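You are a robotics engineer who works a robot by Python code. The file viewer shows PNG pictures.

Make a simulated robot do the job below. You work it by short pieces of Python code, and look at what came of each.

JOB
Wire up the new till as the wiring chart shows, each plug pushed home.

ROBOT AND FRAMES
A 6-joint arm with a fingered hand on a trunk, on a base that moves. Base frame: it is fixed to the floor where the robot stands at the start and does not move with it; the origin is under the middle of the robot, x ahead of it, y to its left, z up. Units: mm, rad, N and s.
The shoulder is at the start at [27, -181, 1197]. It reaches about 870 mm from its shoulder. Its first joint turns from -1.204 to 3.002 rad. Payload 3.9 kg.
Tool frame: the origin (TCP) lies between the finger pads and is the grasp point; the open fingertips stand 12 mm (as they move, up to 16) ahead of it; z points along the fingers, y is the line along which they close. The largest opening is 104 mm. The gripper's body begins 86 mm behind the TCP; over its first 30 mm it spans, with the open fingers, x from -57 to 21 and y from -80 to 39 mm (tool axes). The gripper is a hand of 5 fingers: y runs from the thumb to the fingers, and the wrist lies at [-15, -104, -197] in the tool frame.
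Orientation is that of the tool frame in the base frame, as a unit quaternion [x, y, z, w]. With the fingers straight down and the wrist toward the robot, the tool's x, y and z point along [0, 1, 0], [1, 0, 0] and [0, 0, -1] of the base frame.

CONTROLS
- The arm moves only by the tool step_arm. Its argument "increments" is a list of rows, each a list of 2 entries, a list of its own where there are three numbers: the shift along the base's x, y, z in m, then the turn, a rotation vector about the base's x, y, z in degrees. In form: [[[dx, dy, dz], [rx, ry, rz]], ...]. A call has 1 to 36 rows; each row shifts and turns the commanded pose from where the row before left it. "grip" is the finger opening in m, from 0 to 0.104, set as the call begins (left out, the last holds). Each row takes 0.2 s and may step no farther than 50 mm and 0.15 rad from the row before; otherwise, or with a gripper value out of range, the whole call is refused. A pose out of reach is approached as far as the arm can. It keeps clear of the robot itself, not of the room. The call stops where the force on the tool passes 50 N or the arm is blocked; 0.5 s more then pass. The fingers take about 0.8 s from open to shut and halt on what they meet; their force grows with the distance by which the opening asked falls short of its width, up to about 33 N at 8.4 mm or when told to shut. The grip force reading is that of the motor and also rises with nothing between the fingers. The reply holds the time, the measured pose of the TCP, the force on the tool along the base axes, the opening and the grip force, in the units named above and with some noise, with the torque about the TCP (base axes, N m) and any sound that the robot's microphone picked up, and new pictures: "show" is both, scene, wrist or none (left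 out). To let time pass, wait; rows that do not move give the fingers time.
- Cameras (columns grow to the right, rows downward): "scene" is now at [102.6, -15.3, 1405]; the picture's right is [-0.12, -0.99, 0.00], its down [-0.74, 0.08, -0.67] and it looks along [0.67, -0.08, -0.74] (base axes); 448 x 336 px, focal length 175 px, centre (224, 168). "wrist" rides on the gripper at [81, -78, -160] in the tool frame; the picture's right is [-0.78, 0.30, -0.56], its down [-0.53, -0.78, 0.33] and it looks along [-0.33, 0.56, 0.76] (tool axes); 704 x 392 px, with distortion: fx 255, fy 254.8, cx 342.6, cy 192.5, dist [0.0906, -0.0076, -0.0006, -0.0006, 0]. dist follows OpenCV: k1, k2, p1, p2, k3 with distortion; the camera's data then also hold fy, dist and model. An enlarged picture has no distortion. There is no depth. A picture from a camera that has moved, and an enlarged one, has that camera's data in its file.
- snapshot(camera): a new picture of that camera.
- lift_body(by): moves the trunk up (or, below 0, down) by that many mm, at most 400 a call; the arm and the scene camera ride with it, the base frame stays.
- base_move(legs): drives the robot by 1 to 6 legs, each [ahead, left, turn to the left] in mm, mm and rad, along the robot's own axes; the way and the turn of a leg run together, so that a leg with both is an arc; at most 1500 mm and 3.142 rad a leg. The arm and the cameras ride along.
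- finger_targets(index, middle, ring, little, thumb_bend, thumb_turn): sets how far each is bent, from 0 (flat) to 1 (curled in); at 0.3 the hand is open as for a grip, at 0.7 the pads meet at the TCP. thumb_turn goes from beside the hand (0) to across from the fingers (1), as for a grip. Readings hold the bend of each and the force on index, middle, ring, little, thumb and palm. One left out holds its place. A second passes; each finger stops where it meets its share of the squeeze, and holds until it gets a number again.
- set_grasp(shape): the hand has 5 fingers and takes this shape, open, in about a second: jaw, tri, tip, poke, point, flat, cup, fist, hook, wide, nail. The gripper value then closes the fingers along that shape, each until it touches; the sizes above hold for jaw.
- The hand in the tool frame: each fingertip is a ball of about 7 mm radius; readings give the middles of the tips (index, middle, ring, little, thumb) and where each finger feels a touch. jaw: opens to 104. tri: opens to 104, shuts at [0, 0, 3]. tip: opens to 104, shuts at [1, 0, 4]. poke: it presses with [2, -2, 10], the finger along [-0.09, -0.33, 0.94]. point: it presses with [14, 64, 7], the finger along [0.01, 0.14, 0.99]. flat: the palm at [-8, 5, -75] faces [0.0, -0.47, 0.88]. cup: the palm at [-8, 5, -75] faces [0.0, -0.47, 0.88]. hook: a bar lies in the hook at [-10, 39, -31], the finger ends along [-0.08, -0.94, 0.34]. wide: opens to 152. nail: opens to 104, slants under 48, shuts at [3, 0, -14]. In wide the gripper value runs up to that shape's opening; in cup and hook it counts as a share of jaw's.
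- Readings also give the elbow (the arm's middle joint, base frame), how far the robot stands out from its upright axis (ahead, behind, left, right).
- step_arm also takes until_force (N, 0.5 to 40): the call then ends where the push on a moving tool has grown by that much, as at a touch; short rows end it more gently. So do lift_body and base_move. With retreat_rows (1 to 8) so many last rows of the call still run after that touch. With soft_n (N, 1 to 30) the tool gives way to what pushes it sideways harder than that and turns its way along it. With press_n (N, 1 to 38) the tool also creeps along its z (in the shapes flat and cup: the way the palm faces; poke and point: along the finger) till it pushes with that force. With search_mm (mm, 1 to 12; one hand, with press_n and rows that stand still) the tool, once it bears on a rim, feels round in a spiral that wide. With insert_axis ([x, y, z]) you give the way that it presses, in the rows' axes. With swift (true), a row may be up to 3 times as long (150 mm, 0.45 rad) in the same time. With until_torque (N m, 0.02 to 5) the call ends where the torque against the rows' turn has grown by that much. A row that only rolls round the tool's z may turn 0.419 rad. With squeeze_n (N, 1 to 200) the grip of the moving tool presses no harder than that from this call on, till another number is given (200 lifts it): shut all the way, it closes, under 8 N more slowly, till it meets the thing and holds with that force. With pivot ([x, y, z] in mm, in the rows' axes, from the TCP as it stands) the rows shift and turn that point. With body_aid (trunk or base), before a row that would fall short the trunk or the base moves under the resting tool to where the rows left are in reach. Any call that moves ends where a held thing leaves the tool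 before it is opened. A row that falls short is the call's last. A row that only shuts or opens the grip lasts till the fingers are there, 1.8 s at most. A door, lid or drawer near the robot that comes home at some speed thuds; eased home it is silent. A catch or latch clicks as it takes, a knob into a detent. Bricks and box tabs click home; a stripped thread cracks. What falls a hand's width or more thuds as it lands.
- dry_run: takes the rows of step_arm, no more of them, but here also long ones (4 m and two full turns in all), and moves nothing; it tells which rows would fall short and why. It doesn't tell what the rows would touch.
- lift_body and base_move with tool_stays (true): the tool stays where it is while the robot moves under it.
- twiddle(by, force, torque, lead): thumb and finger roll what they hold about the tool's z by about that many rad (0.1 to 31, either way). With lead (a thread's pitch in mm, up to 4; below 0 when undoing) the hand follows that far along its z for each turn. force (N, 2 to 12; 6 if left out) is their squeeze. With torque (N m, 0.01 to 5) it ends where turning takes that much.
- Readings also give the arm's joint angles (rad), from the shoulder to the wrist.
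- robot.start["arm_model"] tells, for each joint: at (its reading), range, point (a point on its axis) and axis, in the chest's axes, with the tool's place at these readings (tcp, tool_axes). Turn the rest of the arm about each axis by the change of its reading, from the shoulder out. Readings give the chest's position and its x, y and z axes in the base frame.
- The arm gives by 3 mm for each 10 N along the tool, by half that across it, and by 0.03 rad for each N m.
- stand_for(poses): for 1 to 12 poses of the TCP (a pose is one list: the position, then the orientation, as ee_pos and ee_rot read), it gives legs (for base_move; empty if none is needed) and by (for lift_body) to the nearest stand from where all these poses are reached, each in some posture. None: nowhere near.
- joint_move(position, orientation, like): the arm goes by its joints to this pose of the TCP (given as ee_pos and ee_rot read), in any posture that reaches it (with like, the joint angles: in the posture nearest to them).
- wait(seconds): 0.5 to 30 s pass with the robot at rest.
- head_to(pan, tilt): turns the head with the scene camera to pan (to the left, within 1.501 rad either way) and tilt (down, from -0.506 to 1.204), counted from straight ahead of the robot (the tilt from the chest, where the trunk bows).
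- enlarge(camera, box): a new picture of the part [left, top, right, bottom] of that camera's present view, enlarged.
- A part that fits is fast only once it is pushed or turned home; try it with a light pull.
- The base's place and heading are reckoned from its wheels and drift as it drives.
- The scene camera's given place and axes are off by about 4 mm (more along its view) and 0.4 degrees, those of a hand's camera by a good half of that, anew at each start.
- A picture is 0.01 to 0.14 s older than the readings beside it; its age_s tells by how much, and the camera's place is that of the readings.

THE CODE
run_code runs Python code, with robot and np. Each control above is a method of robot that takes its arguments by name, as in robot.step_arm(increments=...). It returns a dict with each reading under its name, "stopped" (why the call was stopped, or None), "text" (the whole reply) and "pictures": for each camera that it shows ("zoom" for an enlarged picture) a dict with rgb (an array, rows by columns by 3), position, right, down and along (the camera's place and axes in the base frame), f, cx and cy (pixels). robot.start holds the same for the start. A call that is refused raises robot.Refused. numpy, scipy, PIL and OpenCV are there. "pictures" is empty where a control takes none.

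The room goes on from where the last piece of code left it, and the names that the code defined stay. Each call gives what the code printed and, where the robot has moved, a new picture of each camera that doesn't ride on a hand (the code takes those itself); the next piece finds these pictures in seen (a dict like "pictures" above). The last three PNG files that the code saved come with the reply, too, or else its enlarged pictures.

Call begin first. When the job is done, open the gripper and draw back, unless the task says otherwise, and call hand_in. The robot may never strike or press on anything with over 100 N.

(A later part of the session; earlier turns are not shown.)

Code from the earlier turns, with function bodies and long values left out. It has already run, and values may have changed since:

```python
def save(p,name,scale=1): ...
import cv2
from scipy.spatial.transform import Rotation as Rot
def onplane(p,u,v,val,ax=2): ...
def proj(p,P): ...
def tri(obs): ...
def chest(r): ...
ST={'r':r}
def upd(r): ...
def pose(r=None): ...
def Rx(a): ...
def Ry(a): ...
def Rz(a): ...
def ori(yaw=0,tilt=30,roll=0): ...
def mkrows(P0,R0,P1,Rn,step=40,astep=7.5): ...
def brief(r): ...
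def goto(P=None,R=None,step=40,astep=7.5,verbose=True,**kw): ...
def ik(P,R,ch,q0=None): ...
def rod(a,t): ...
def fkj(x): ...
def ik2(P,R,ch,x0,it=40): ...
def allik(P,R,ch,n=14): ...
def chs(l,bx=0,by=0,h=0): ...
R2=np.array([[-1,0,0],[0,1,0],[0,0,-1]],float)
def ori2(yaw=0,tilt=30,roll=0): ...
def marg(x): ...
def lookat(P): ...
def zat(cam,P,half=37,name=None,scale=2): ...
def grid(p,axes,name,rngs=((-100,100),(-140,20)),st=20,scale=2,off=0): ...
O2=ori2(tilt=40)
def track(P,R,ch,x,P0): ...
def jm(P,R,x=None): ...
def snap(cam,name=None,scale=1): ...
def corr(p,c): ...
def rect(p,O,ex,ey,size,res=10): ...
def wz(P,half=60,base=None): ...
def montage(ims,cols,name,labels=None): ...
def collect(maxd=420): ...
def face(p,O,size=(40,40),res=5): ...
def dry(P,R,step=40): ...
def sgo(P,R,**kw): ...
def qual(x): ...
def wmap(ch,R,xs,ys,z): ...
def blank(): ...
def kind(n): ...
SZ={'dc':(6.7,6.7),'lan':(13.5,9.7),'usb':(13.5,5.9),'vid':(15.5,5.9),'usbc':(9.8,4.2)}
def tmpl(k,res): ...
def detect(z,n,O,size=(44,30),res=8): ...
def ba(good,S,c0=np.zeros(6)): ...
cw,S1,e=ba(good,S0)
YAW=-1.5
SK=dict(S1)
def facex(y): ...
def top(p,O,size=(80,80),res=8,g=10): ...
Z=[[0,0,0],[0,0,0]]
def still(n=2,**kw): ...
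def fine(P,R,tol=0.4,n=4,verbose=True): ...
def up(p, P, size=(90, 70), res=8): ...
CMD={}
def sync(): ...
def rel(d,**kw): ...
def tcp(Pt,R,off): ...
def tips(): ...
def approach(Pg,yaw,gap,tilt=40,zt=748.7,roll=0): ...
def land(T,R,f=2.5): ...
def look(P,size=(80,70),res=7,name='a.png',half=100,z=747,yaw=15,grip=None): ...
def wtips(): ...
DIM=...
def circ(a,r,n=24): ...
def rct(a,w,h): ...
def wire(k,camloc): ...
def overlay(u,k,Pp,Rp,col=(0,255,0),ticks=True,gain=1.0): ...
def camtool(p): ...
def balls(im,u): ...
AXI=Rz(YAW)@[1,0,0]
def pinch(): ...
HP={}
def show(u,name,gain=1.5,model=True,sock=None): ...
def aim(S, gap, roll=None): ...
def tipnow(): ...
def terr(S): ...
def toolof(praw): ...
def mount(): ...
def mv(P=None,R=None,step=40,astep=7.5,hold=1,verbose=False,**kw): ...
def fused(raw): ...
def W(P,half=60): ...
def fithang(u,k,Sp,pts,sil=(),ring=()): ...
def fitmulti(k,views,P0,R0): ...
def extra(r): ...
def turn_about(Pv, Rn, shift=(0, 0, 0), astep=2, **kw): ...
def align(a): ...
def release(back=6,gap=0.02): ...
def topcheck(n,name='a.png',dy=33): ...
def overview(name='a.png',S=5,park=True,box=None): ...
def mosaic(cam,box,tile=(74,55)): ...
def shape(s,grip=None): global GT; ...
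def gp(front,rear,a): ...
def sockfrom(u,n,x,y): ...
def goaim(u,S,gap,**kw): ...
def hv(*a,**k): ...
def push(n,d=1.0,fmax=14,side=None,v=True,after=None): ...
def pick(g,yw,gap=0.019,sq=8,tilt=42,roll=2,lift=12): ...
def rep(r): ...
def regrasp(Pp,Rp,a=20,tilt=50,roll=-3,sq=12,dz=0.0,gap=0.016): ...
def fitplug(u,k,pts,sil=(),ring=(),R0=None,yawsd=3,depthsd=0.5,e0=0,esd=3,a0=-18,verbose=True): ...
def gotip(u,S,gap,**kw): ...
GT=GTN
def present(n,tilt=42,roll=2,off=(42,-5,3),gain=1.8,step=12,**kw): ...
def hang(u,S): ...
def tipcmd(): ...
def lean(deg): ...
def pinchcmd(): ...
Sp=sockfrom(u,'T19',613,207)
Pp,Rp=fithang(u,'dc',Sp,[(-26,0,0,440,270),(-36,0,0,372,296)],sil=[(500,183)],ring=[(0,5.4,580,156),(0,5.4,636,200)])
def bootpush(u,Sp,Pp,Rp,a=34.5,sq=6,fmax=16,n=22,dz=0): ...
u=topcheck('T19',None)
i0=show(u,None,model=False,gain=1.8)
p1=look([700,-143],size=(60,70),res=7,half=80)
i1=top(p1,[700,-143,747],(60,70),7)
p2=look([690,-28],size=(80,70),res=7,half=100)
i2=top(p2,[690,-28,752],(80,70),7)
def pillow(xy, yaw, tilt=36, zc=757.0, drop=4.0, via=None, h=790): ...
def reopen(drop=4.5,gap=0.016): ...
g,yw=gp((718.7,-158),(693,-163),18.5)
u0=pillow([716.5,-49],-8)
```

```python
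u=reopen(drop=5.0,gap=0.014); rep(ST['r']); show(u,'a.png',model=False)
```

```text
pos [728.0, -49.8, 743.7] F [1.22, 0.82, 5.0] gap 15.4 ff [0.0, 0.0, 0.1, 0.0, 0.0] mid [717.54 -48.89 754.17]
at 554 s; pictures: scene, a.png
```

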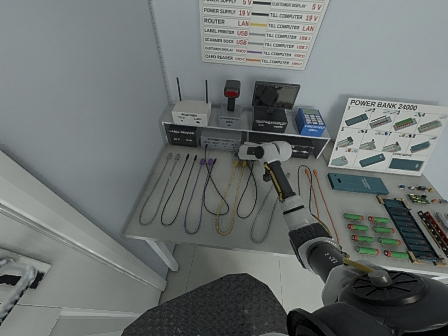

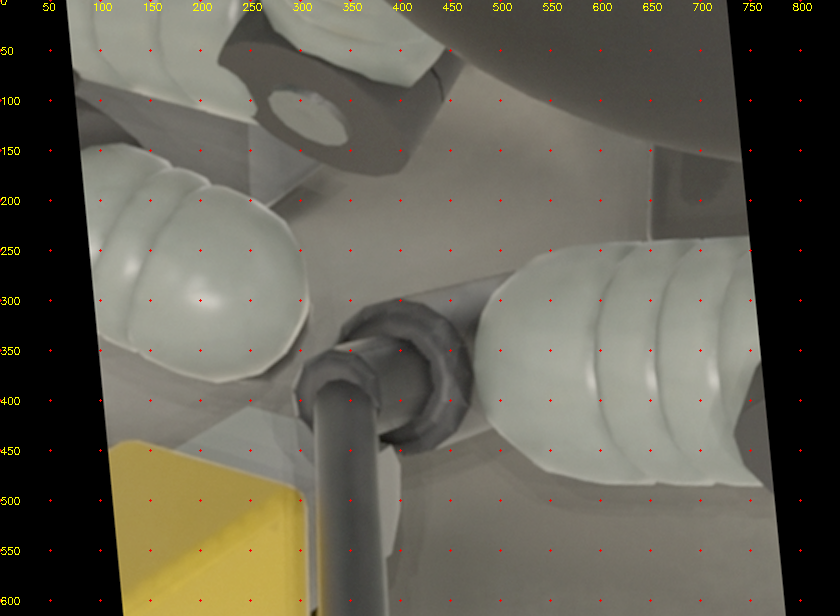

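```python
r=turn_about(pinchcmd(),Rot.from_rotvec(Rz(-8)@[1,0,0]*np.radians(-9)).as_matrix()@CMD['R'],astep=2); rep(r)
r=rel([0,-0.7,-2.0],step=1); rep(r)
u=hv('a.png')
```

```text
pos [727.4, -50.4, 741.4] F [-0.1, 0.3, 2.34] gap 14.4 ff [0.0, 0.0, 0.1, 0.1, 0.0] mid [716.59 -48.43 751.54]  
pos [726.5, -52.2, 740.7] F [0.0, 0.6, 2.5] gap 14.4 ff [0.0, 0.1, 0.0, 0.0, 0.0] mid [715.69 -50.23 750.84]
at 557 s; pictures: scene, a.png
```

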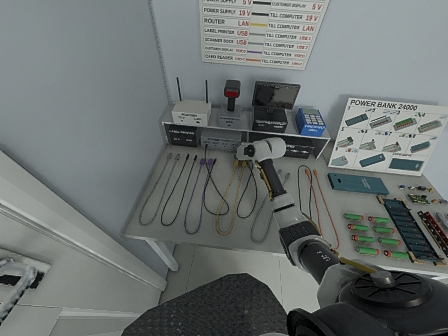

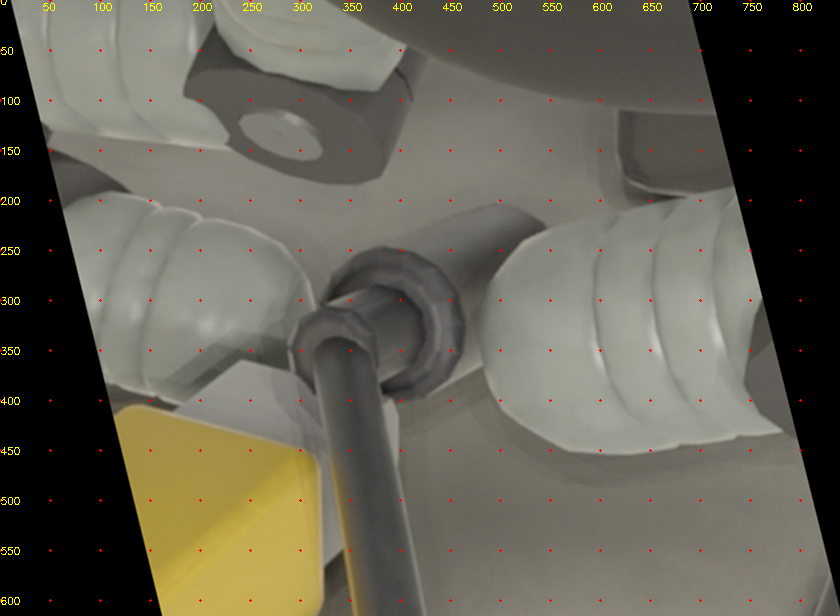

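```python
rel([0.8,0,0.5])
r=still(7,grip=0.0,squeeze_n=13); rep(r); u0=hv()
r=rel([0,3,14],step=4); rep(r)
SK['S19']=S1['S19']+[0.8,0.4,-1.2]
u=present('S19',tilt=48,off=(44,-3,0))
montage([show(u0,None,model=False),show(u,None,model=False,sock='S19',gain=1.5)],2,'a.png')
```

```text
pos [726.9, -51.1, 740.6] F [-1.95, -0.66, 2.63] gap 5.9 ff [10.2, 0.0, 0.0, 0.0, 10.2] mid [715.47 -49.42 750.82] touch: [[2.6, 3.2, -12.8], -, -, -, [1.3, -5.6, -15.9]] 
pos [729.6, -48.3, 752.9] F [0.3, -0.3, -0.5] gap 5.7 ff [5.8, 0.0, 0.0, 0.0, 5.7] mid [718.62 -46.95 762.14] touch: [[1.8, 5.4, -14.3], -, -, -, [2.5, -6.1, -14.8]] 
pos [732.2, 8.8, 762.4] F [0.6, -0.4, 0.5] gap 5.7 ff [5.5, 0.0, 0.1, 0.0, 5.6] mid [719.42   7.76 768.97] touch: [[2.3, 5.3, -14.0], -, -, -, [2.0, -5.7, -14.7]]
at 564 s; pictures: scene, a.png
```

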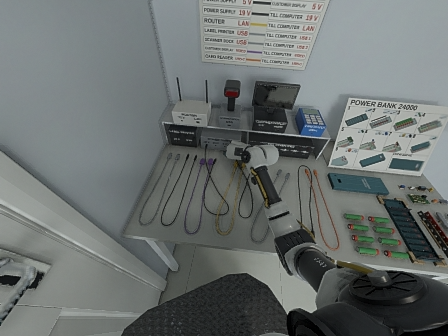

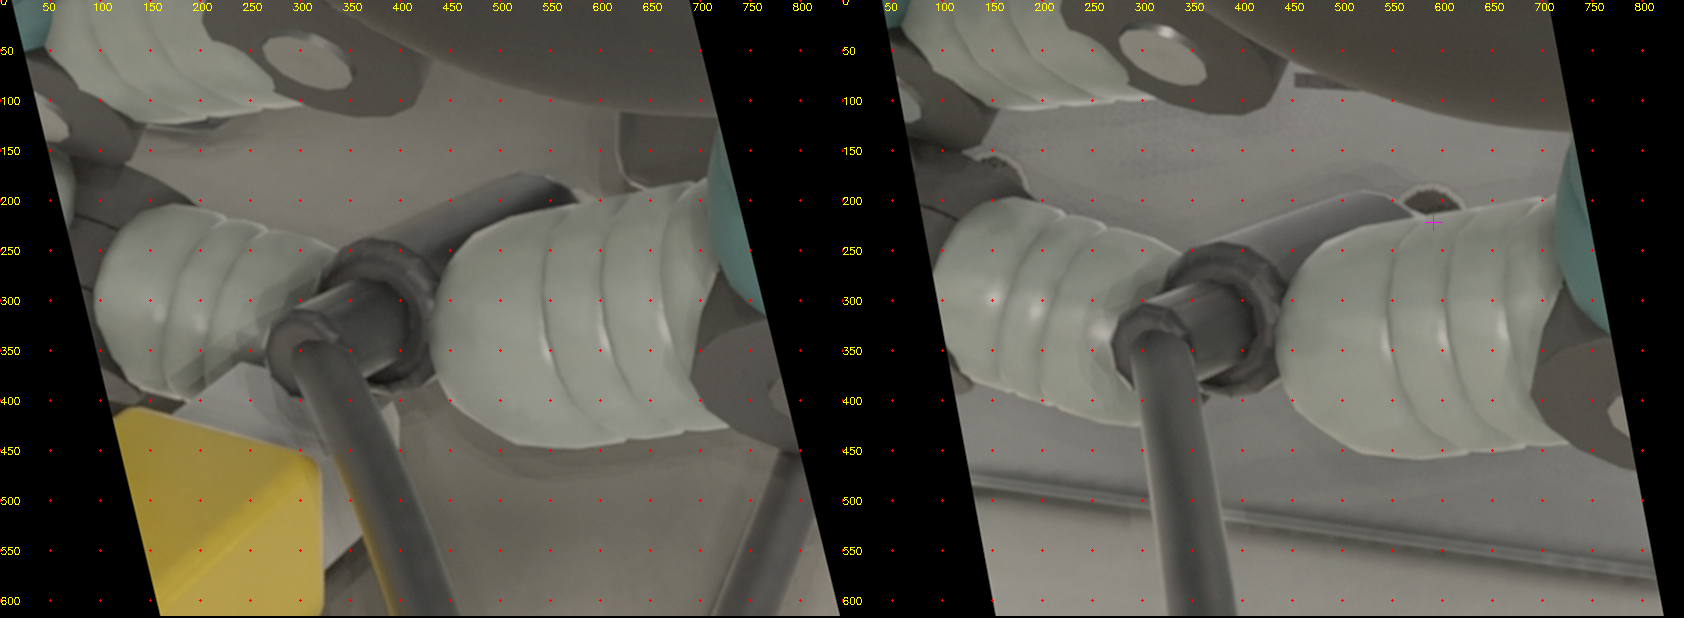

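```python
Pp,Rp=fitplug(u,'dc',[(-36,0,0,309,348),(-26,0,0,383,318)],sil=[(400,237),(490,200)],ring=[(0,5.4,525,191),(0,5.4,560,207)],e0=-1,a0=-21)
S=sockfrom(u,'S19',589,226); print(S-SK['S19'])
r=goaim(u,S,2.5,squeeze_n=22); rep(r); print(Rot.from_matrix(CMD['R']@R2.T).as_euler('ZXY',degrees=True))
u=hv('a.png',model=True,sock=S,gain=1.5)
```

```text
plug front [742.71   6.89 770.77] ypr [-1.46 -0.38  2.23] pinch in plug [-23.12  -0.02  -1.65] res [ 0.8  0.3 -0.8  1.  -1.6  0.6  0.5 -0.6]
[ 0.    0.22 -0.28]
pos [745.3, 10.2, 761.8] F [-0.8, -0.6, -0.5] gap 5.6 ff [8.4, 0.0, 0.0, 0.0, 8.7] mid [732.12   9.86 768.54] touch: [[1.5, 3.8, -14.0], -, -, -, [2.0, -5.4, -14.7]] 
[ -1.73   2.02 -48.2 ]
at 565 s; pictures: scene, a.png
```

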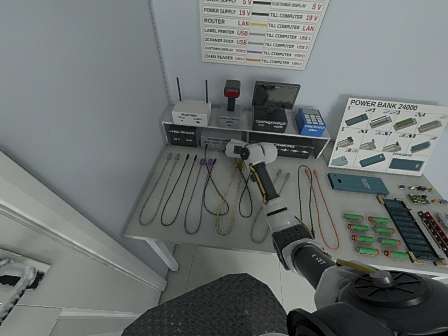

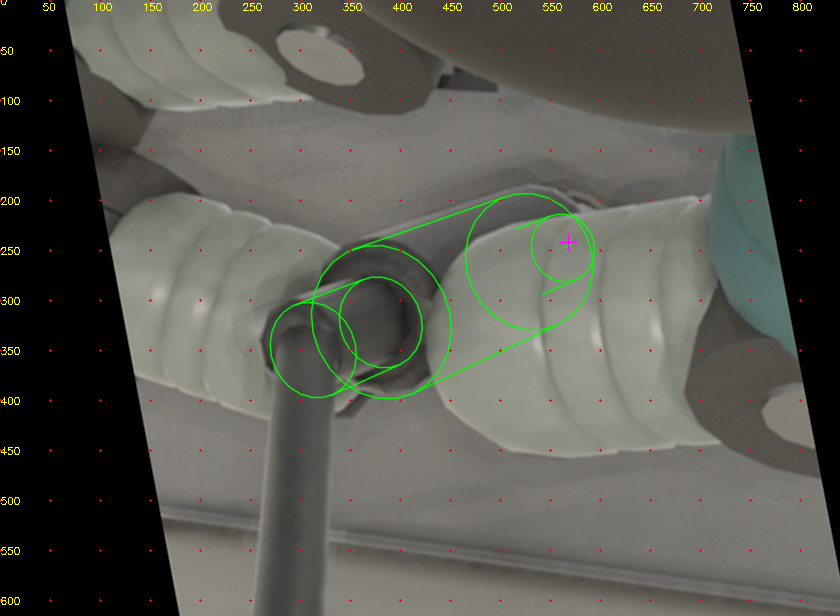

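```python
def push(n,d=1.0,fmax=14,side=None,v=True,lat=3.5,nmin=0.6,post=3):
    out=[]; snapped=False; k=0
    for i in range(n):
        dd=AXI*d+(0 if side is None else np.array(side)); r=upd(robot.step_arm(increments=[[list(map(float,dd/1000)),[0,0,0]],Z,Z,Z])); CMD['P']=CMD['P']+dd
        F=np.array(r.get('mean force',r['wrist_force'])); ex=extra(r); ff=r['finger forces']
        out.append('%d: x%.0f F(%.1f %.1f %.1f) N%.0f/%.0f%s%s'%(i+1,r['ee_pos'][0],*F,ff[0],ff[4],' KNUCKLE' if max(ff[1:4])>0.5 else '',' '+str(ex) if ex else ''))
        if any('heard' in e for e in ex): snapped=True
        if r['stopped']: sync(); break
        if -F[0]>fmax or np.hypot(F[1],F[2])>lat or max(ff[1:4])>2 or max(ff[0],ff[4])<nmin: break
        if snapped:
            k+=1
            if k>post and -F[0]>11: break
    if v: print(' | '.join(out))
    return snapped
rel([0,0.6,0])
push(16,d=1.0,fmax=7.0,lat=1.8); u=hv('a.png',model=True,sock=S); rep(ST['r'])
```

```text
1: x745 F(-0.1 -0.1 0.0) N8/9 | 2: x748 F(0.1 0.0 -0.0) N8/9 | 3: x748 F(0.1 -0.2 -0.1) N8/8 | 4: x747 F(-0.1 0.0 -0.4) N8/9 | 5: x749 F(0.0 0.2 -0.4) N9/8 | 6: x750 F(-1.0 0.5 -0.5) N9/9 | 7: x750 F(-2.1 1.5 -0.9) N20/17 | 8: x750 F(-2.7 2.5 -1.9) N20/18
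pos [750.4, 14.2, 761.5] F [-2.64, 2.35, -1.59] gap 5.3 ff [19.8, 0.0, 0.0, 0.0, 17.9] mid [736.95  14.14 768.96] touch: [[1.2, 3.8, -12.6], -, -, -, [1.7, -4.8, -14.5]]
at 574 s; pictures: scene, a.png
```

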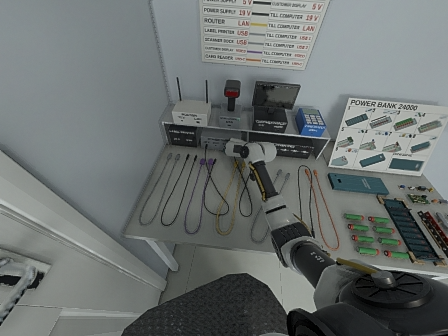

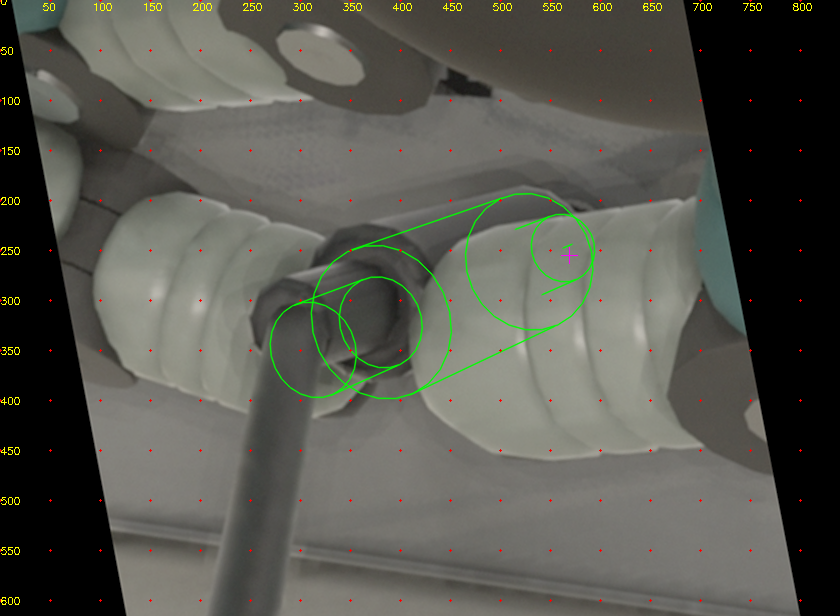

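```python
r=rel([0,-2.2,-1.2],step=1,squeeze_n=10); rep(r); u0=hv()
push(8,d=1.0,fmax=6.0,lat=1.8); u=hv(); rep(ST['r'])
montage([show(x,None,model=True,sock=S) for x in (u0,u)],2,'a.png')
```

```text
pos [752.5, 11.4, 760.7] F [-2.3, 1.7, -1.9] gap 6.0 ff [12.2, 0.0, 0.0, 0.0, 8.9] mid [739.8   10.14 768.15] touch: [[0.5, 4.3, -12.4], -, -, -, [1.4, -6.4, -15.3]] 
1: x752 F(-4.2 1.5 -1.3) N12/9
pos [751.7, 11.6, 760.9] F [-4.35, 1.91, -1.4] gap 6.0 ff [12.3, 0.0, 0.0, 0.0, 9.2] mid [738.22   9.85 768.23] touch: [[0.9, 4.5, -12.8], -, -, -, [3.1, -6.4, -15.7]]
at 577 s; pictures: scene, a.png
```

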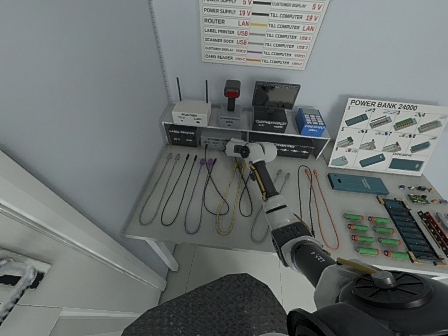

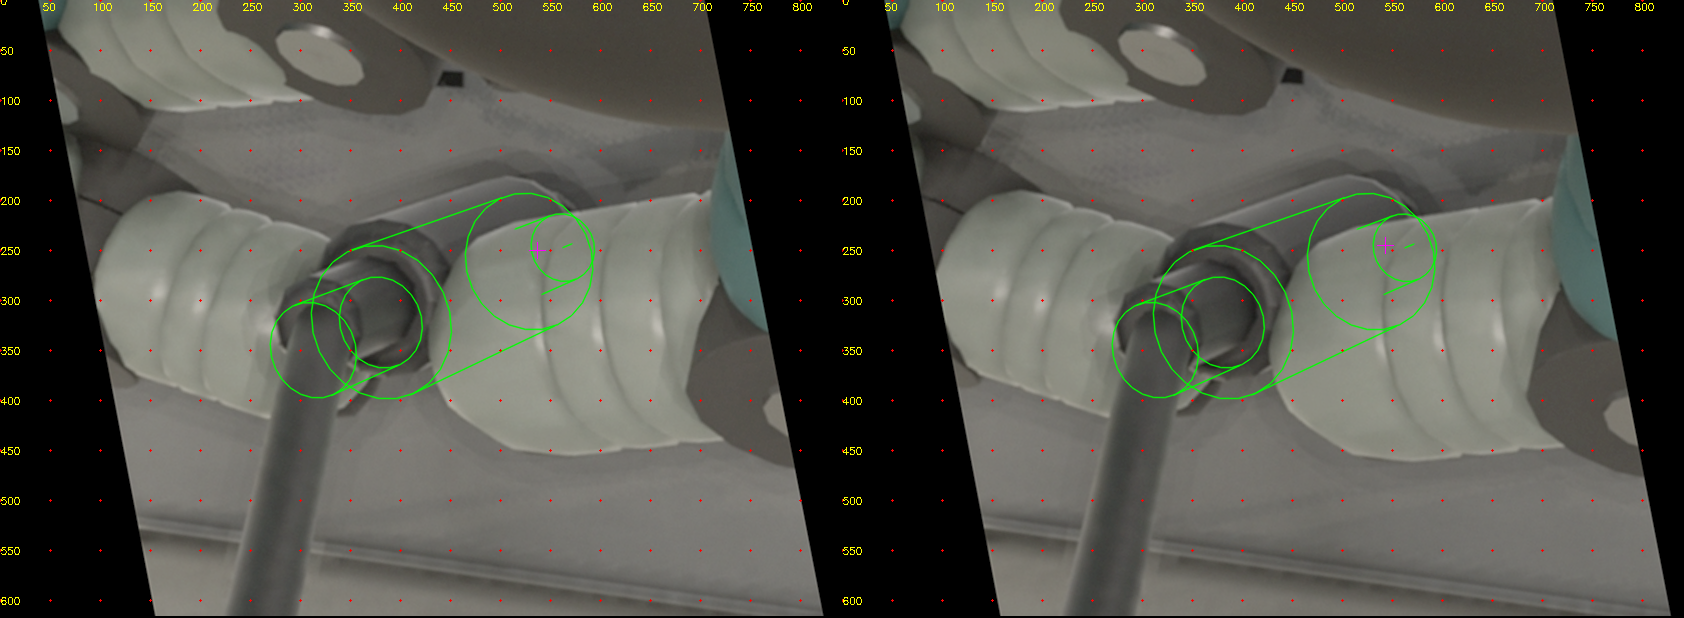

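```python
rel([0,0.8,-0.5])
push(4,d=0.8,fmax=5.8,lat=3)
def toboot(S,out=5,tilt=45,gain=1.6):
    rel(-AXI*1.5); r=still(6,grip=0.018); rep(r)
    Rg=ori2(YAW,tilt,3); mv(tcp(S-AXI*(out+DIM[HP['k']]['L']+8.5),Rg,GT),Rg,step=3,astep=2)
    return hv('a.png',sock=S,gain=gain)
u=toboot(S)
```

```text
1: x753 F(-4.9 1.3 -1.1) N11/9 | 2: x753 F(-5.0 0.6 -1.1) N9/9 | 3: x753 F(-4.2 -0.2 -0.1) N9/9 | 4: x754 F(-6.0 -0.8 -0.5) N10/10
pos [752.8, 11.6, 759.1] F [-0.52, 0.1, -0.06] gap 18.7 ff [0.0, 0.0, 0.1, 0.1, 0.0] mid [740.65  11.22 766.81]
at 586 s; pictures: scene, a.png
```

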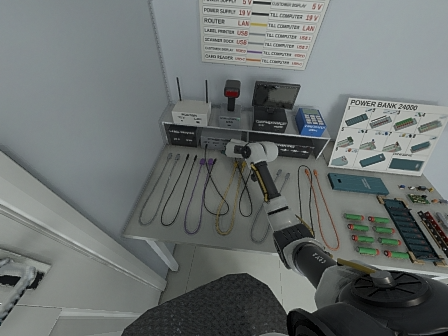

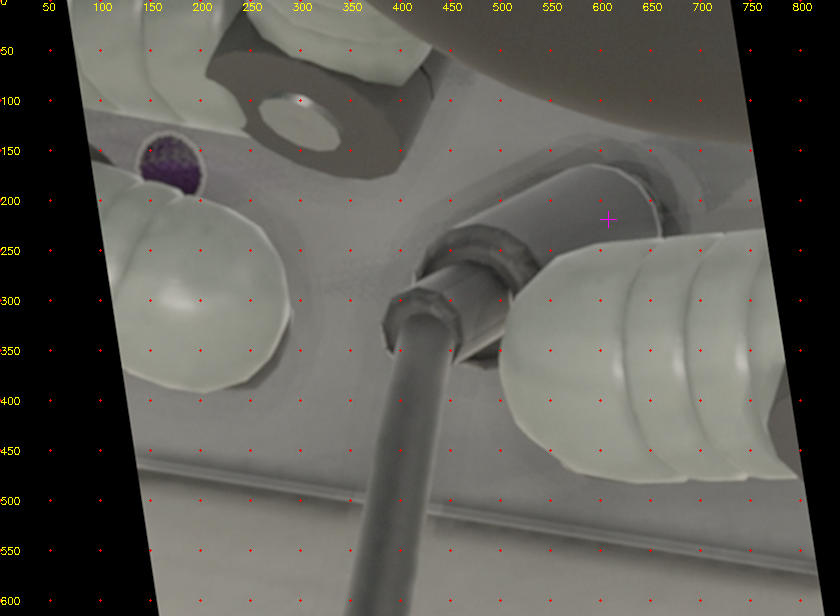

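```python
SK['S5']=S1['S5']+[0.8,0.4,-1.2]; SK['S24']=S1['S24']+[0.8,0.4,-1.2]
S5=sockfrom(u,'S5',170,168); Sp=S5+Rz(YAW)@[0,-44,0]; print(S5-SK['S5'],Sp-S,proj(u,Sp))
Pp,Rp=fithang(u,'dc',Sp,[(-26,0,0,480,297),(-36,0,0,421,328)],sil=[(520,192)],ring=[(0,5.4,598,165),(0,5.4,660,225)])
bootpush(u,Sp,Pp,Rp)
```

```text
[ 0.   -0.89  0.37] [ 0.3  -1.06  0.67] [[621.91 211.8 ]]
front [759.59   8.97 770.21] ypr [ 1.59 -0.06  0.  ] out by 5.7 res [-0.7 -0.   0.4 -0.   0.3 -0.5 -0.3]
to boot [-0.54 -3.11  0.56]
pos [736.0, 10.7, 762.7] F [-0.48, 0.35, -0.03] gap 2.0 ff [5.3, 0.1, 0.0, 0.0, 3.8] mid [723.96   7.84 770.72] touch: [[0.6, 1.3, -9.6], -, -, -, [2.9, -6.4, -13.1]] 
to axis [0.06 2.1  0.28]
pos [737.2, 13.9, 761.2] F [-1.9, 0.2, -0.2] gap 1.5 ff [5.2, 0.0, 0.1, 0.1, 4.6] mid [724.67  11.67 768.97] touch: [[1.0, -0.3, -8.9], -, -, -, [3.3, -6.7, -12.9]] 
1: x737 F(-2.6 0.2 -0.2) N5/5 | 2: x738 F(-3.8 -0.0 0.1) N5/5 | 3: x739 F(-4.6 0.1 -0.0) N6/5 | 4: x739 F(-5.1 0.3 0.2) N6/5 | 5: x740 F(-6.2 0.3 0.1) N6/6 | 6: x741 F(-7.2 0.7 0.1) N8/6 | 7: x741 F(-8.1 0.8 0.0) N9/6 | 8: x741 F(-8.2 0.8 0.1) N9/6 | 9: x742 F(-10.0 1.1 0.1) N11/7 | 10: x742 F(-12.5 1.7 0.2) N13/8 | 11: x742 F(-12.9 0.8 -0.1) N12/8 | 12: x742 F(-14.4 1.6 0.1) N14/9 | 13: x746 F(-12.1 1.7 0.0) N12/7 ['heard: snap'] | 14: x746 F(-11.4 1.9 0.1) N12/8 | 15: x746 F(-13.6 2.0 -0.0) N14/9 | 16: x746 F(-15.9 1.9 -0.4) N15/10
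pos [746.0, 13.6, 761.0] F [-15.96, 1.93, 0.0] gap 3.3 ff [15.4, 0.0, 0.0, 0.1, 10.1] mid [732.81  11.42 769.47] touch: [[1.1, 1.6, -10.2], -, -, -, [1.4, -5.6, -11.4]]
at 606 s; pictures: scene, a.png
```

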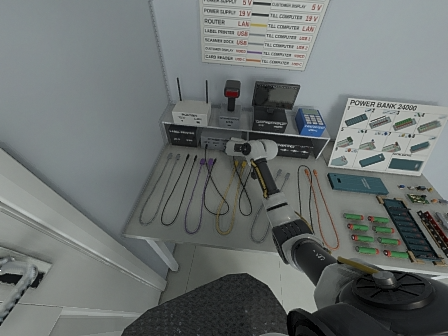

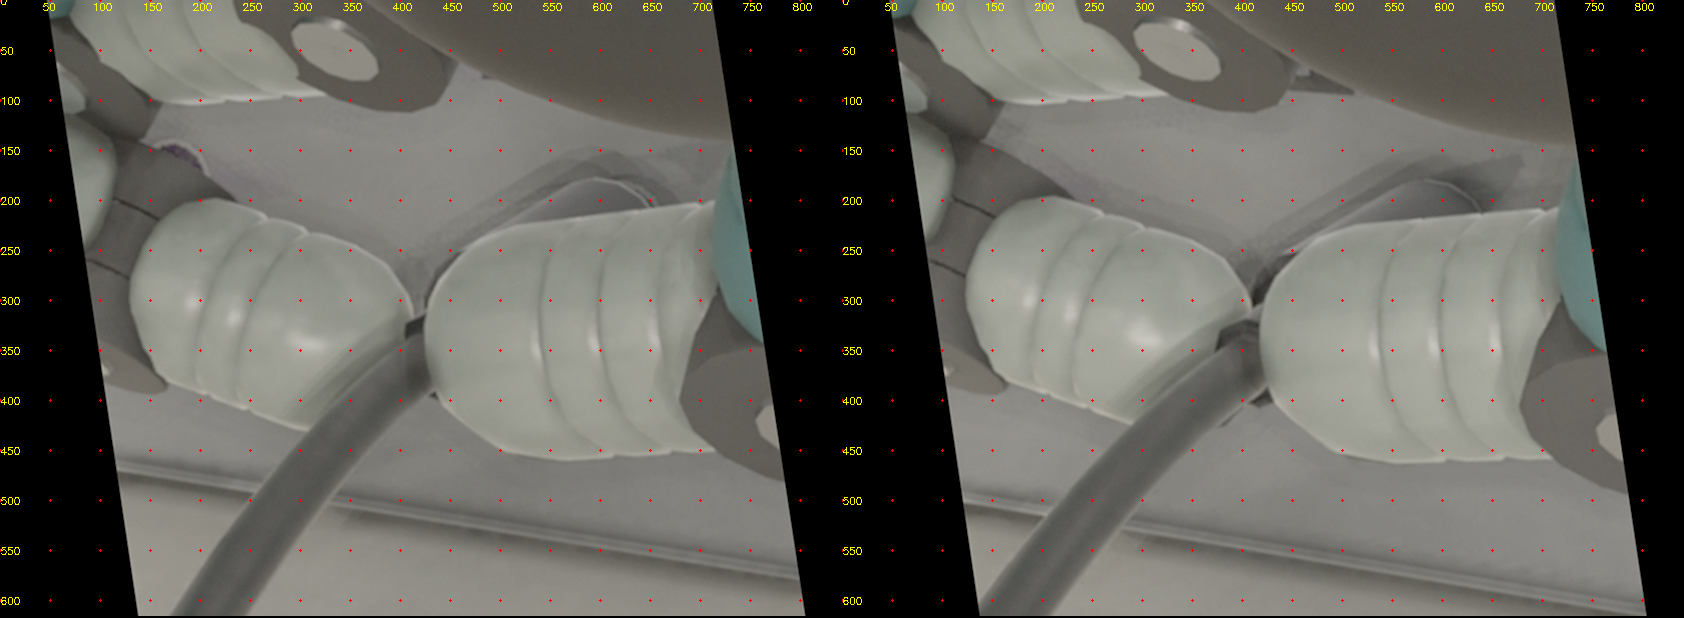

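```python
push(1,d=1.0,fmax=18)
release(back=7); SK['S19']=Sp
u=topcheck('S19','b.png')
OV=overview(S=6,box=[125,95,330,255])
```

```text
1: x747 F(-18.1 2.5 -0.1) N18/11
at 618 s; pictures: scene, b.png, a.png
```

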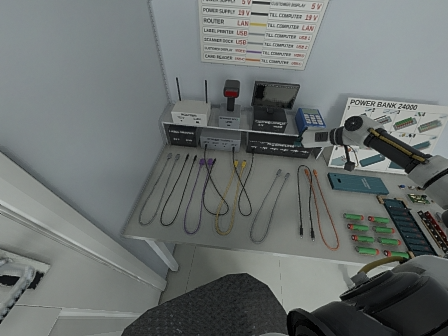

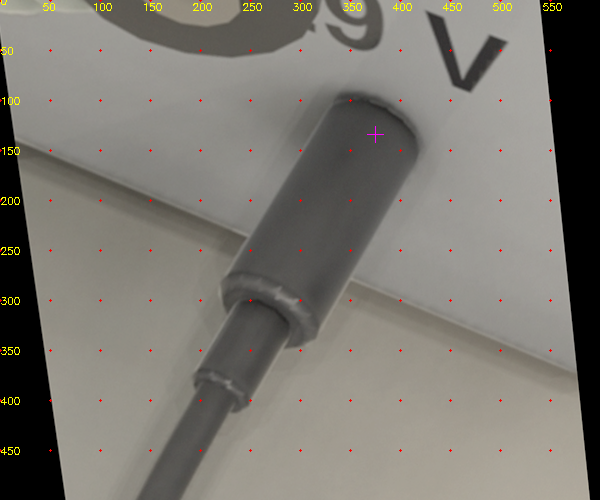

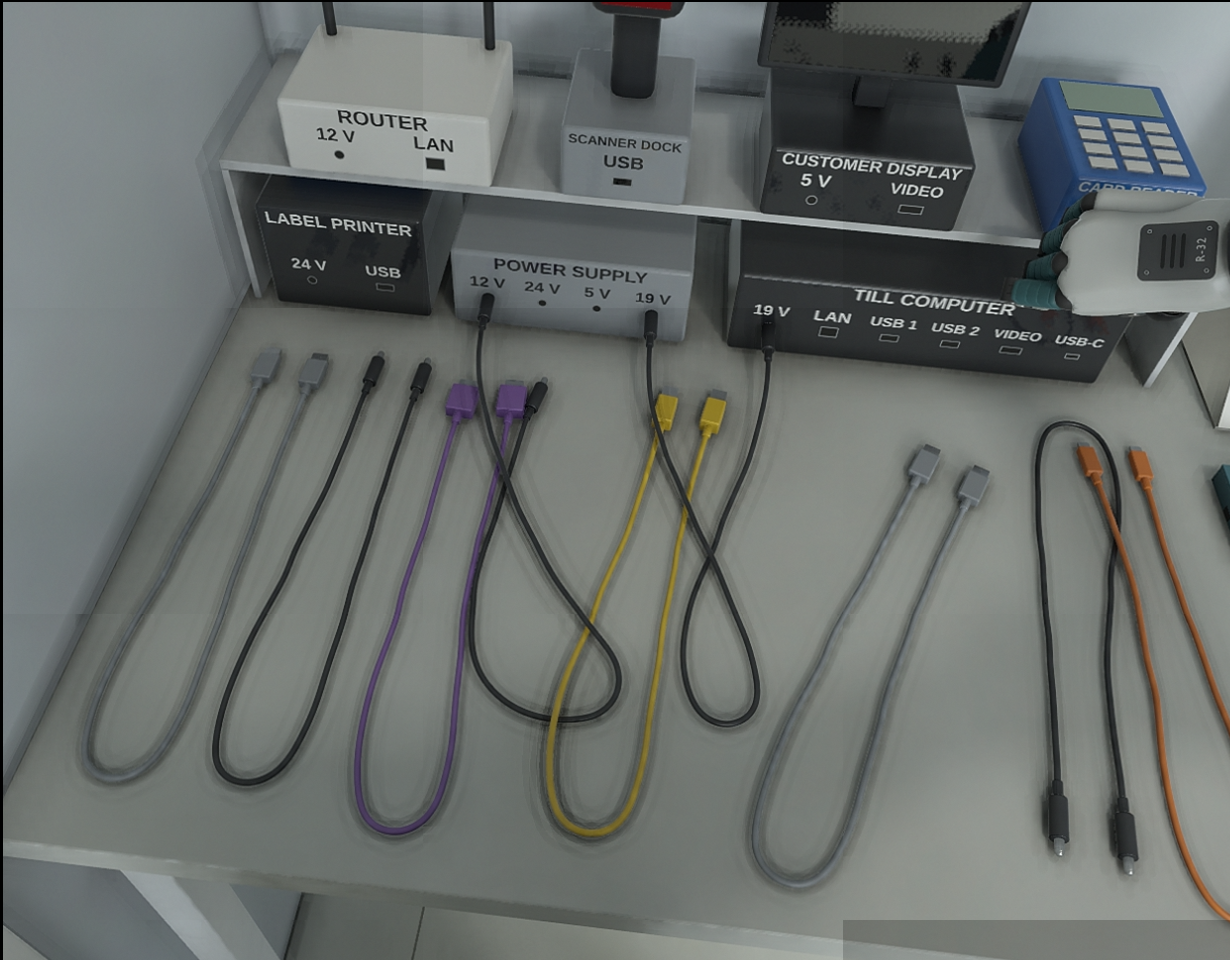

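```python
shape('tip')
p2=look([688,-30],size=(80,70),res=8,half=100,grip=0.024); save(dict(rgb=top(p2,[688,-30,754.5],(80,70),8)),'a.png')
```

```text
at 622 s; pictures: scene, a.png
```

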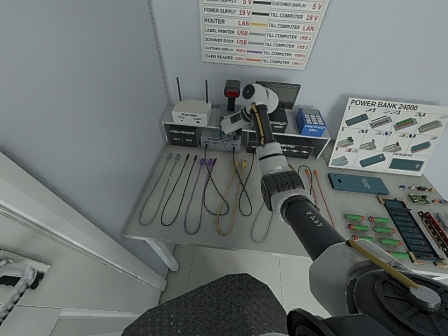

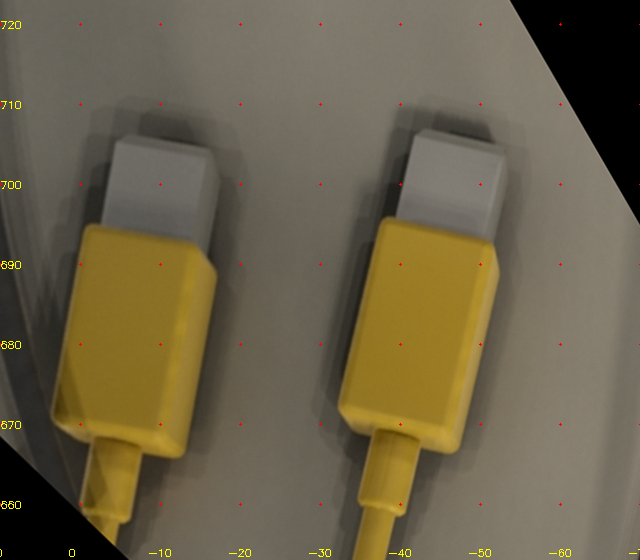

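```python
DIM['lan'].update(w=14.5,h=13,L=26)
g,yw=gp((694.8,-44.5),(670,-39.5),16)
pick(g,yw,gap=0.023,sq=14,tilt=42,roll=2,lift=12); u0=hv()
rel([0,0,28],step=8)
SK['TLAN']=SK['T19']+Rz(YAW)@[0,-48,0]
Ri=ori2(YAW,42,2); mv(tcp(SK['TLAN']-AXI*60+[0,0,20],Ri,GT),Ri,step=15,astep=4)
u=present('TLAN',off=(48,-10,0))
montage([show(u0,None,model=False),show(u,None,model=False,sock='TLAN',gain=1.5)],2,'a.png')
```

```text
landed [-0.82 -1.24  0.01] tips [684.26 -23.76 749.13] [674.05 -61.12 749.47]
pos [677.3, -40.5, 754.3] F [-0.36, 0.25, 4.25] gap 7.2 ff [17.3, 0.1, 0.0, 0.1, 14.8] mid [677.06 -42.84 749.78] touch: [[4.1, 5.2, 6.1], -, -, -, [1.5, -8.8, 3.4]] 
pos [677.1, -42.8, 765.4] F [0.2, -0.5, 1.2] gap 6.5 ff [7.3, 0.0, 0.1, 0.0, 7.2] mid [678.34 -44.6  761.37] touch: [[2.6, 7.6, 5.3], -, -, -, [2.3, -7.4, 3.7]] 
pos [712.1, -140.4, 772.1] F [-0.4, 0.0, 0.1] gap 8.0 ff [7.1, 0.1, 0.1, 0.0, 7.1] mid [ 714.93 -141.31  769.05] touch: [[0.1, 5.5, 3.3], -, -, -, [-0.6, -8.8, 3.4]]
at 638 s; pictures: scene, a.png
```

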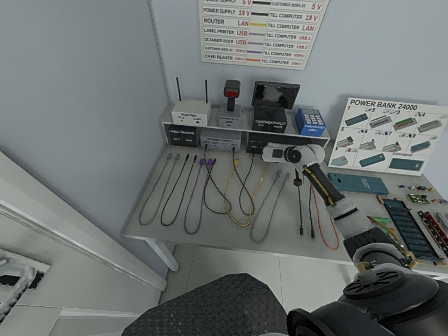

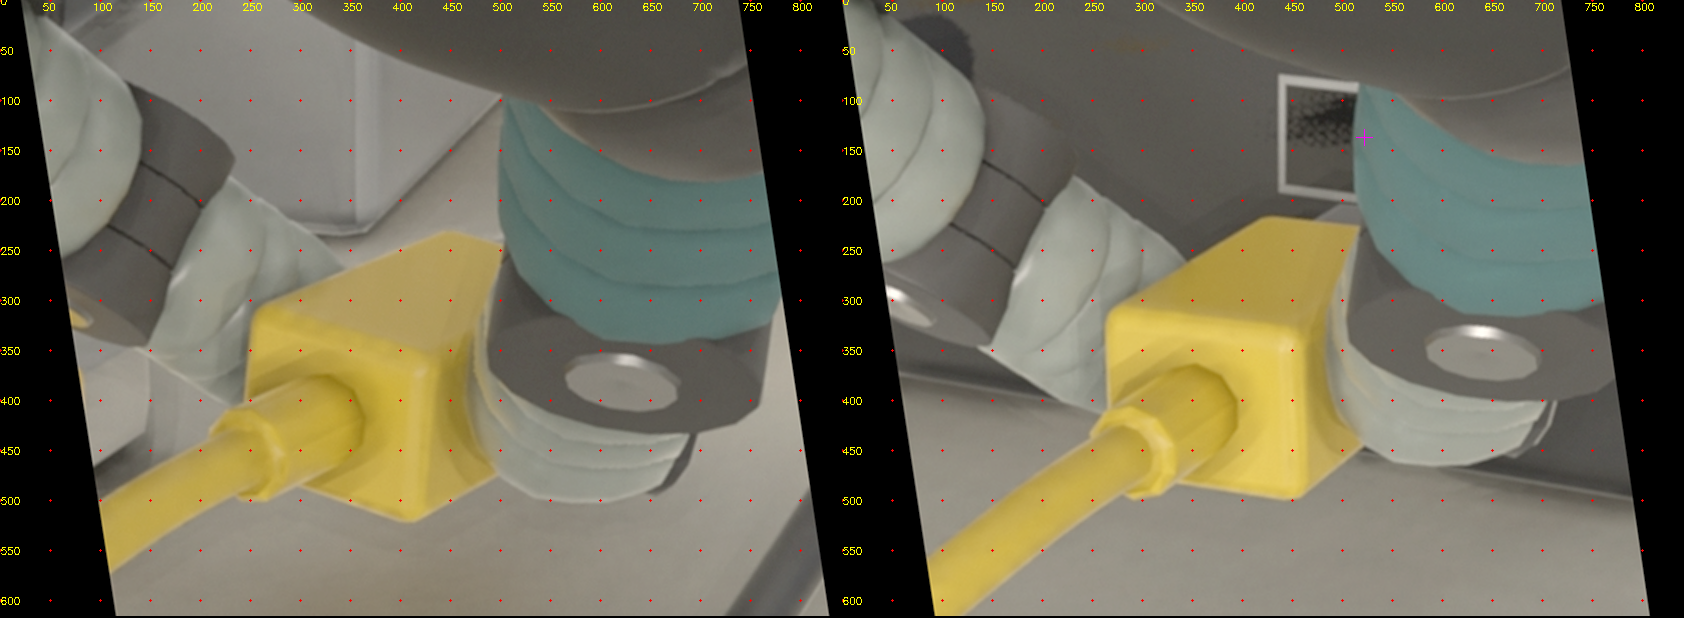

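```python
def C(k,code,ins=0.3):
    # corner: r/f (rear, front), t/b, l/r ; or 'boot'; 'T..' for the metal end
    d=DIM[k]
    if code=='boot': return (-d['L']-10,0,0)
    if code=='base': return (-d['L'],0,0)
    if code[0]=='T': return (d['tl']-0.3,(d['tw']/2-ins)*(1 if code[2]=='l' else -1),(d['th']/2-ins)*(1 if code[1]=='t' else -1))
    return (-d['L']+ins if code[0]=='r' else -ins,(d['w']/2-ins)*(1 if code[2]=='l' else -1),(d['h']/2-ins)*(1 if code[1]=='t' else -1))
def pts(k,**kw): return [(*C(k,c),*v) for c,v in kw.items()]
def sockcorner(u,n,**kw):
    w,h=SZ[kind(n)]; w+=1.4;h+=1.4; out=[]
    for c,v in kw.items():
        X=onplane(u,*v,SK[n][0],0); dy=-w/2 if c[1]=='l' else w/2
        X=onplane(u,*v,SK[n][0]-0.026*dy,0); out.append(X+[0.026*dy,dy,-h/2 if c[0]=='t' else h/2])
    print('socket',np.array(out)-SK[n]); return np.mean(out,0)
Pp,Rp=fitplug(u,'lan',pts('lan',rtl=(266,309),rtr=(452,335),rbr=(455,497),ftl=(424,216),boot=(291,451)),e0=2,a0=-16,yawsd=4)
S=sockcorner(u,'TLAN',tl=(436,72),bl=(437,193))
show(u,'a.png',sock=S)
```

```text
plug front [ 732.78 -142.46  766.25] ypr [-1.78 -0.9  -1.65] pinch in plug [-18.36  -0.09   3.25] res [ 0.5 -0.5 -0.2 -1.3 -0.2  1.4 -0.1 -0.2  0.   0.4]
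socket [[ 0.    0.76 -0.61]
 [ 0.    0.65 -0.42]]
at 638 s; pictures: a.png
```

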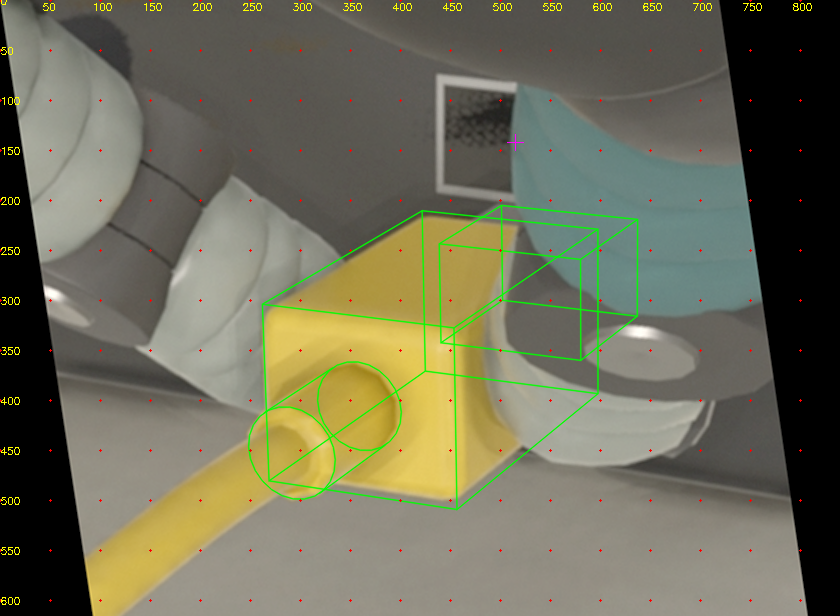

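```python
def drawsock(im,u,S,n):
    w,h=SZ[kind(n)]; w+=1.4;h+=1.4
    l=circ(0,w/2) if kind(n)=='dc' else rct(0,w,h)
    cv2.polylines(im,[np.round(proj(u,S+l@Rz(YAW).T)*16).astype(np.int32)],False,(255,0,255),1,cv2.LINE_AA,4); return im
def chk(S,n,gain=1.6,name='a.png',model=True):
    u=hv(); im=drawsock(show(u,None,model=model,gain=gain),u,S,n); save(dict(rgb=im),name); return u
r=goaim(u,S,3.0); rep(r)
u=chk(S,'TLAN')
```

```text
pos [724.3, -130.1, 775.9] F [0.2, 0.6, 0.4] gap 8.0 ff [7.1, 0.0, 0.0, 0.0, 7.1] mid [ 727.17 -130.92  772.86] touch: [[0.7, 6.6, 3.7], -, -, -, [-0.9, -8.8, 3.1]]
at 639 s; pictures: scene, a.png
```

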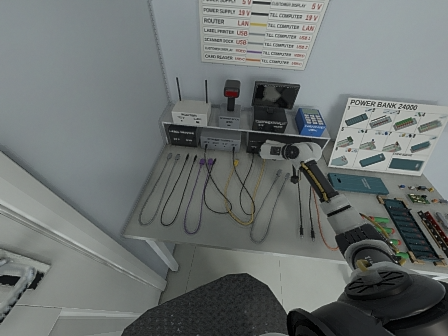

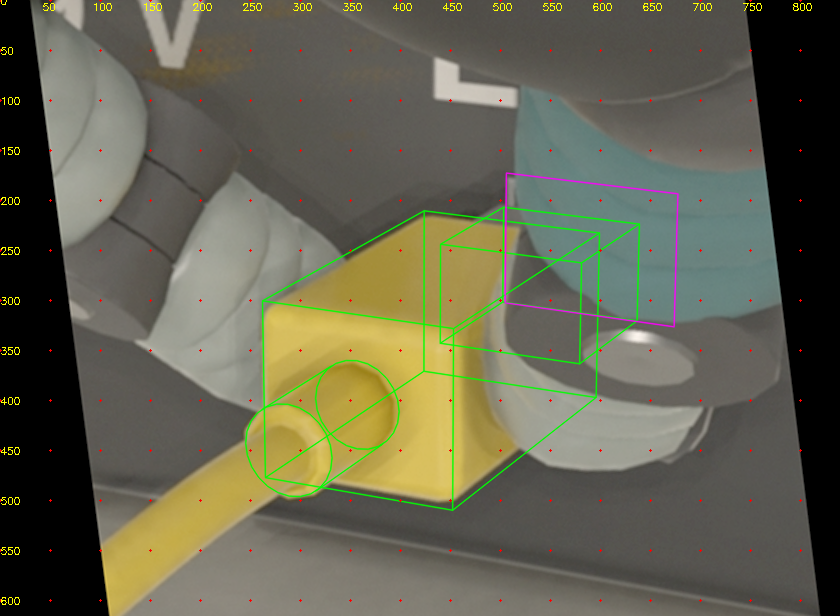

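```python
sn=push(24,d=1.0,fmax=10,lat=3); u=chk(S,'TLAN'); rep(ST['r'])
```

```text
1: x724 F(-0.1 -0.3 0.2) N7/7 | 2: x728 F(0.0 0.1 -0.1) N7/7 | 3: x728 F(0.2 -0.3 0.0) N7/7 | 4: x728 F(-0.2 0.3 0.4) N7/7 | 5: x730 F(-0.1 -0.2 0.1) N7/7 | 6: x732 F(-0.3 0.2 -0.1) N7/7 | 7: x731 F(-0.3 0.6 -0.1) N7/7 | 8: x733 F(-1.4 0.6 -0.3) N7/7 | 9: x733 F(-2.2 0.5 -0.2) N14/14 | 10: x733 F(-2.6 1.1 -0.2) N15/15 | 11: x736 F(-2.3 0.2 0.3) N14/14 | 12: x735 F(-3.3 0.2 0.2) N15/15 | 13: x736 F(-3.3 0.2 0.1) N15/15 | 14: x738 F(-3.6 -0.2 0.4) N15/15 | 15: x738 F(-5.4 0.1 0.1) N16/15 | 16: x738 F(-6.1 0.1 0.5) N16/16 | 17: x741 F(-6.9 0.2 1.0) N16/16 | 18: x740 F(-8.5 0.8 0.9) N16/16 | 19: x741 F(-9.6 1.3 0.8) N16/16 | 20: x741 F(-9.6 0.8 0.5) N16/15 | 21: x741 F(-10.5 0.9 1.0) N16/16
pos [741.3, -129.4, 776.7] F [-10.49, 0.33, 1.0] gap 6.1 ff [15.6, 0.0, 0.0, 0.1, 15.5] mid [ 742.86 -130.01  772.66] touch: [[2.0, 6.8, 4.6], -, -, -, [1.2, -7.8, 2.6]]
at 660 s; pictures: scene, a.png
```

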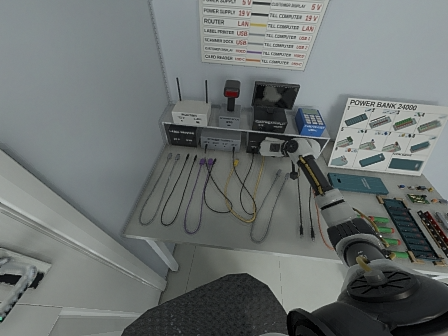

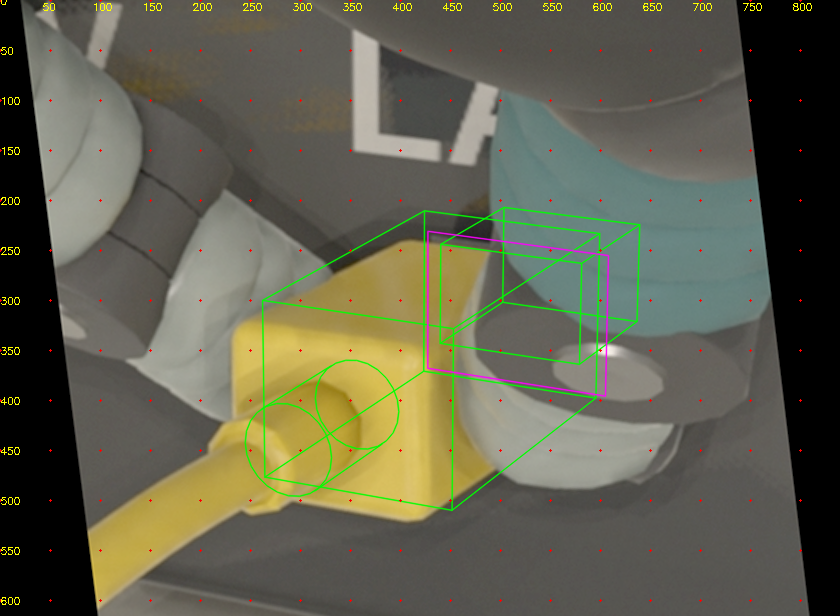

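```python
sn=push(12,d=1.0,fmax=17,lat=4); u=chk(S,'TLAN'); rep(ST['r'])
```

```text
1: x744 F(-9.8 0.3 1.2) N15/15 | 2: x745 F(-9.3 0.5 0.5) N16/15 ['heard: snap'] | 3: x745 F(-9.2 0.3 0.5) N16/16 | 4: x746 F(-10.5 -0.5 0.4) N15/16 | 5: x746 F(-12.7 -0.2 0.7) N16/16
pos [746.2, -131.0, 775.8] F [-12.73, -0.33, 0.66] gap 7.2 ff [15.9, 0.1, 0.0, 0.1, 16.5] mid [ 748.1  -131.59  772.7 ] touch: [[2.4, 7.1, 4.7], -, -, -, [0.9, -8.2, 2.8]]
at 665 s; pictures: scene, a.png
```

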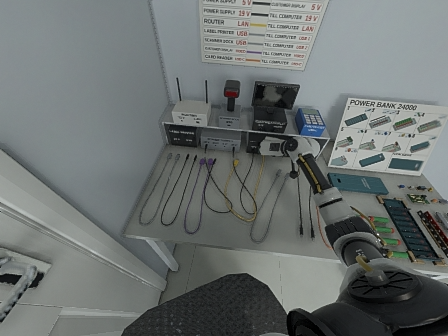

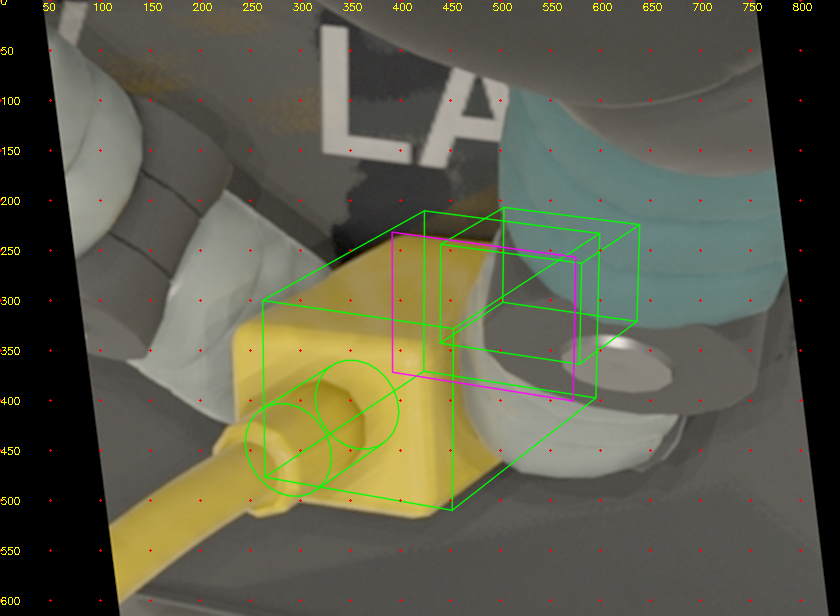

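```python
push(2,d=1.0,fmax=15)
release(back=7,gap=0.026); SK['TLAN']=S
u=topcheck('TLAN','b.png')
print(dry([715,-200,850],O2))
OV=overview(S=6,box=[180,120,345,255])
```

```text
1: x746 F(-13.0 -0.5 -0.1) N15/16 | 2: x748 F(-14.6 0.4 -0.1) N16/16
every row is in reach
at 677 s; pictures: scene, b.png, a.png
```

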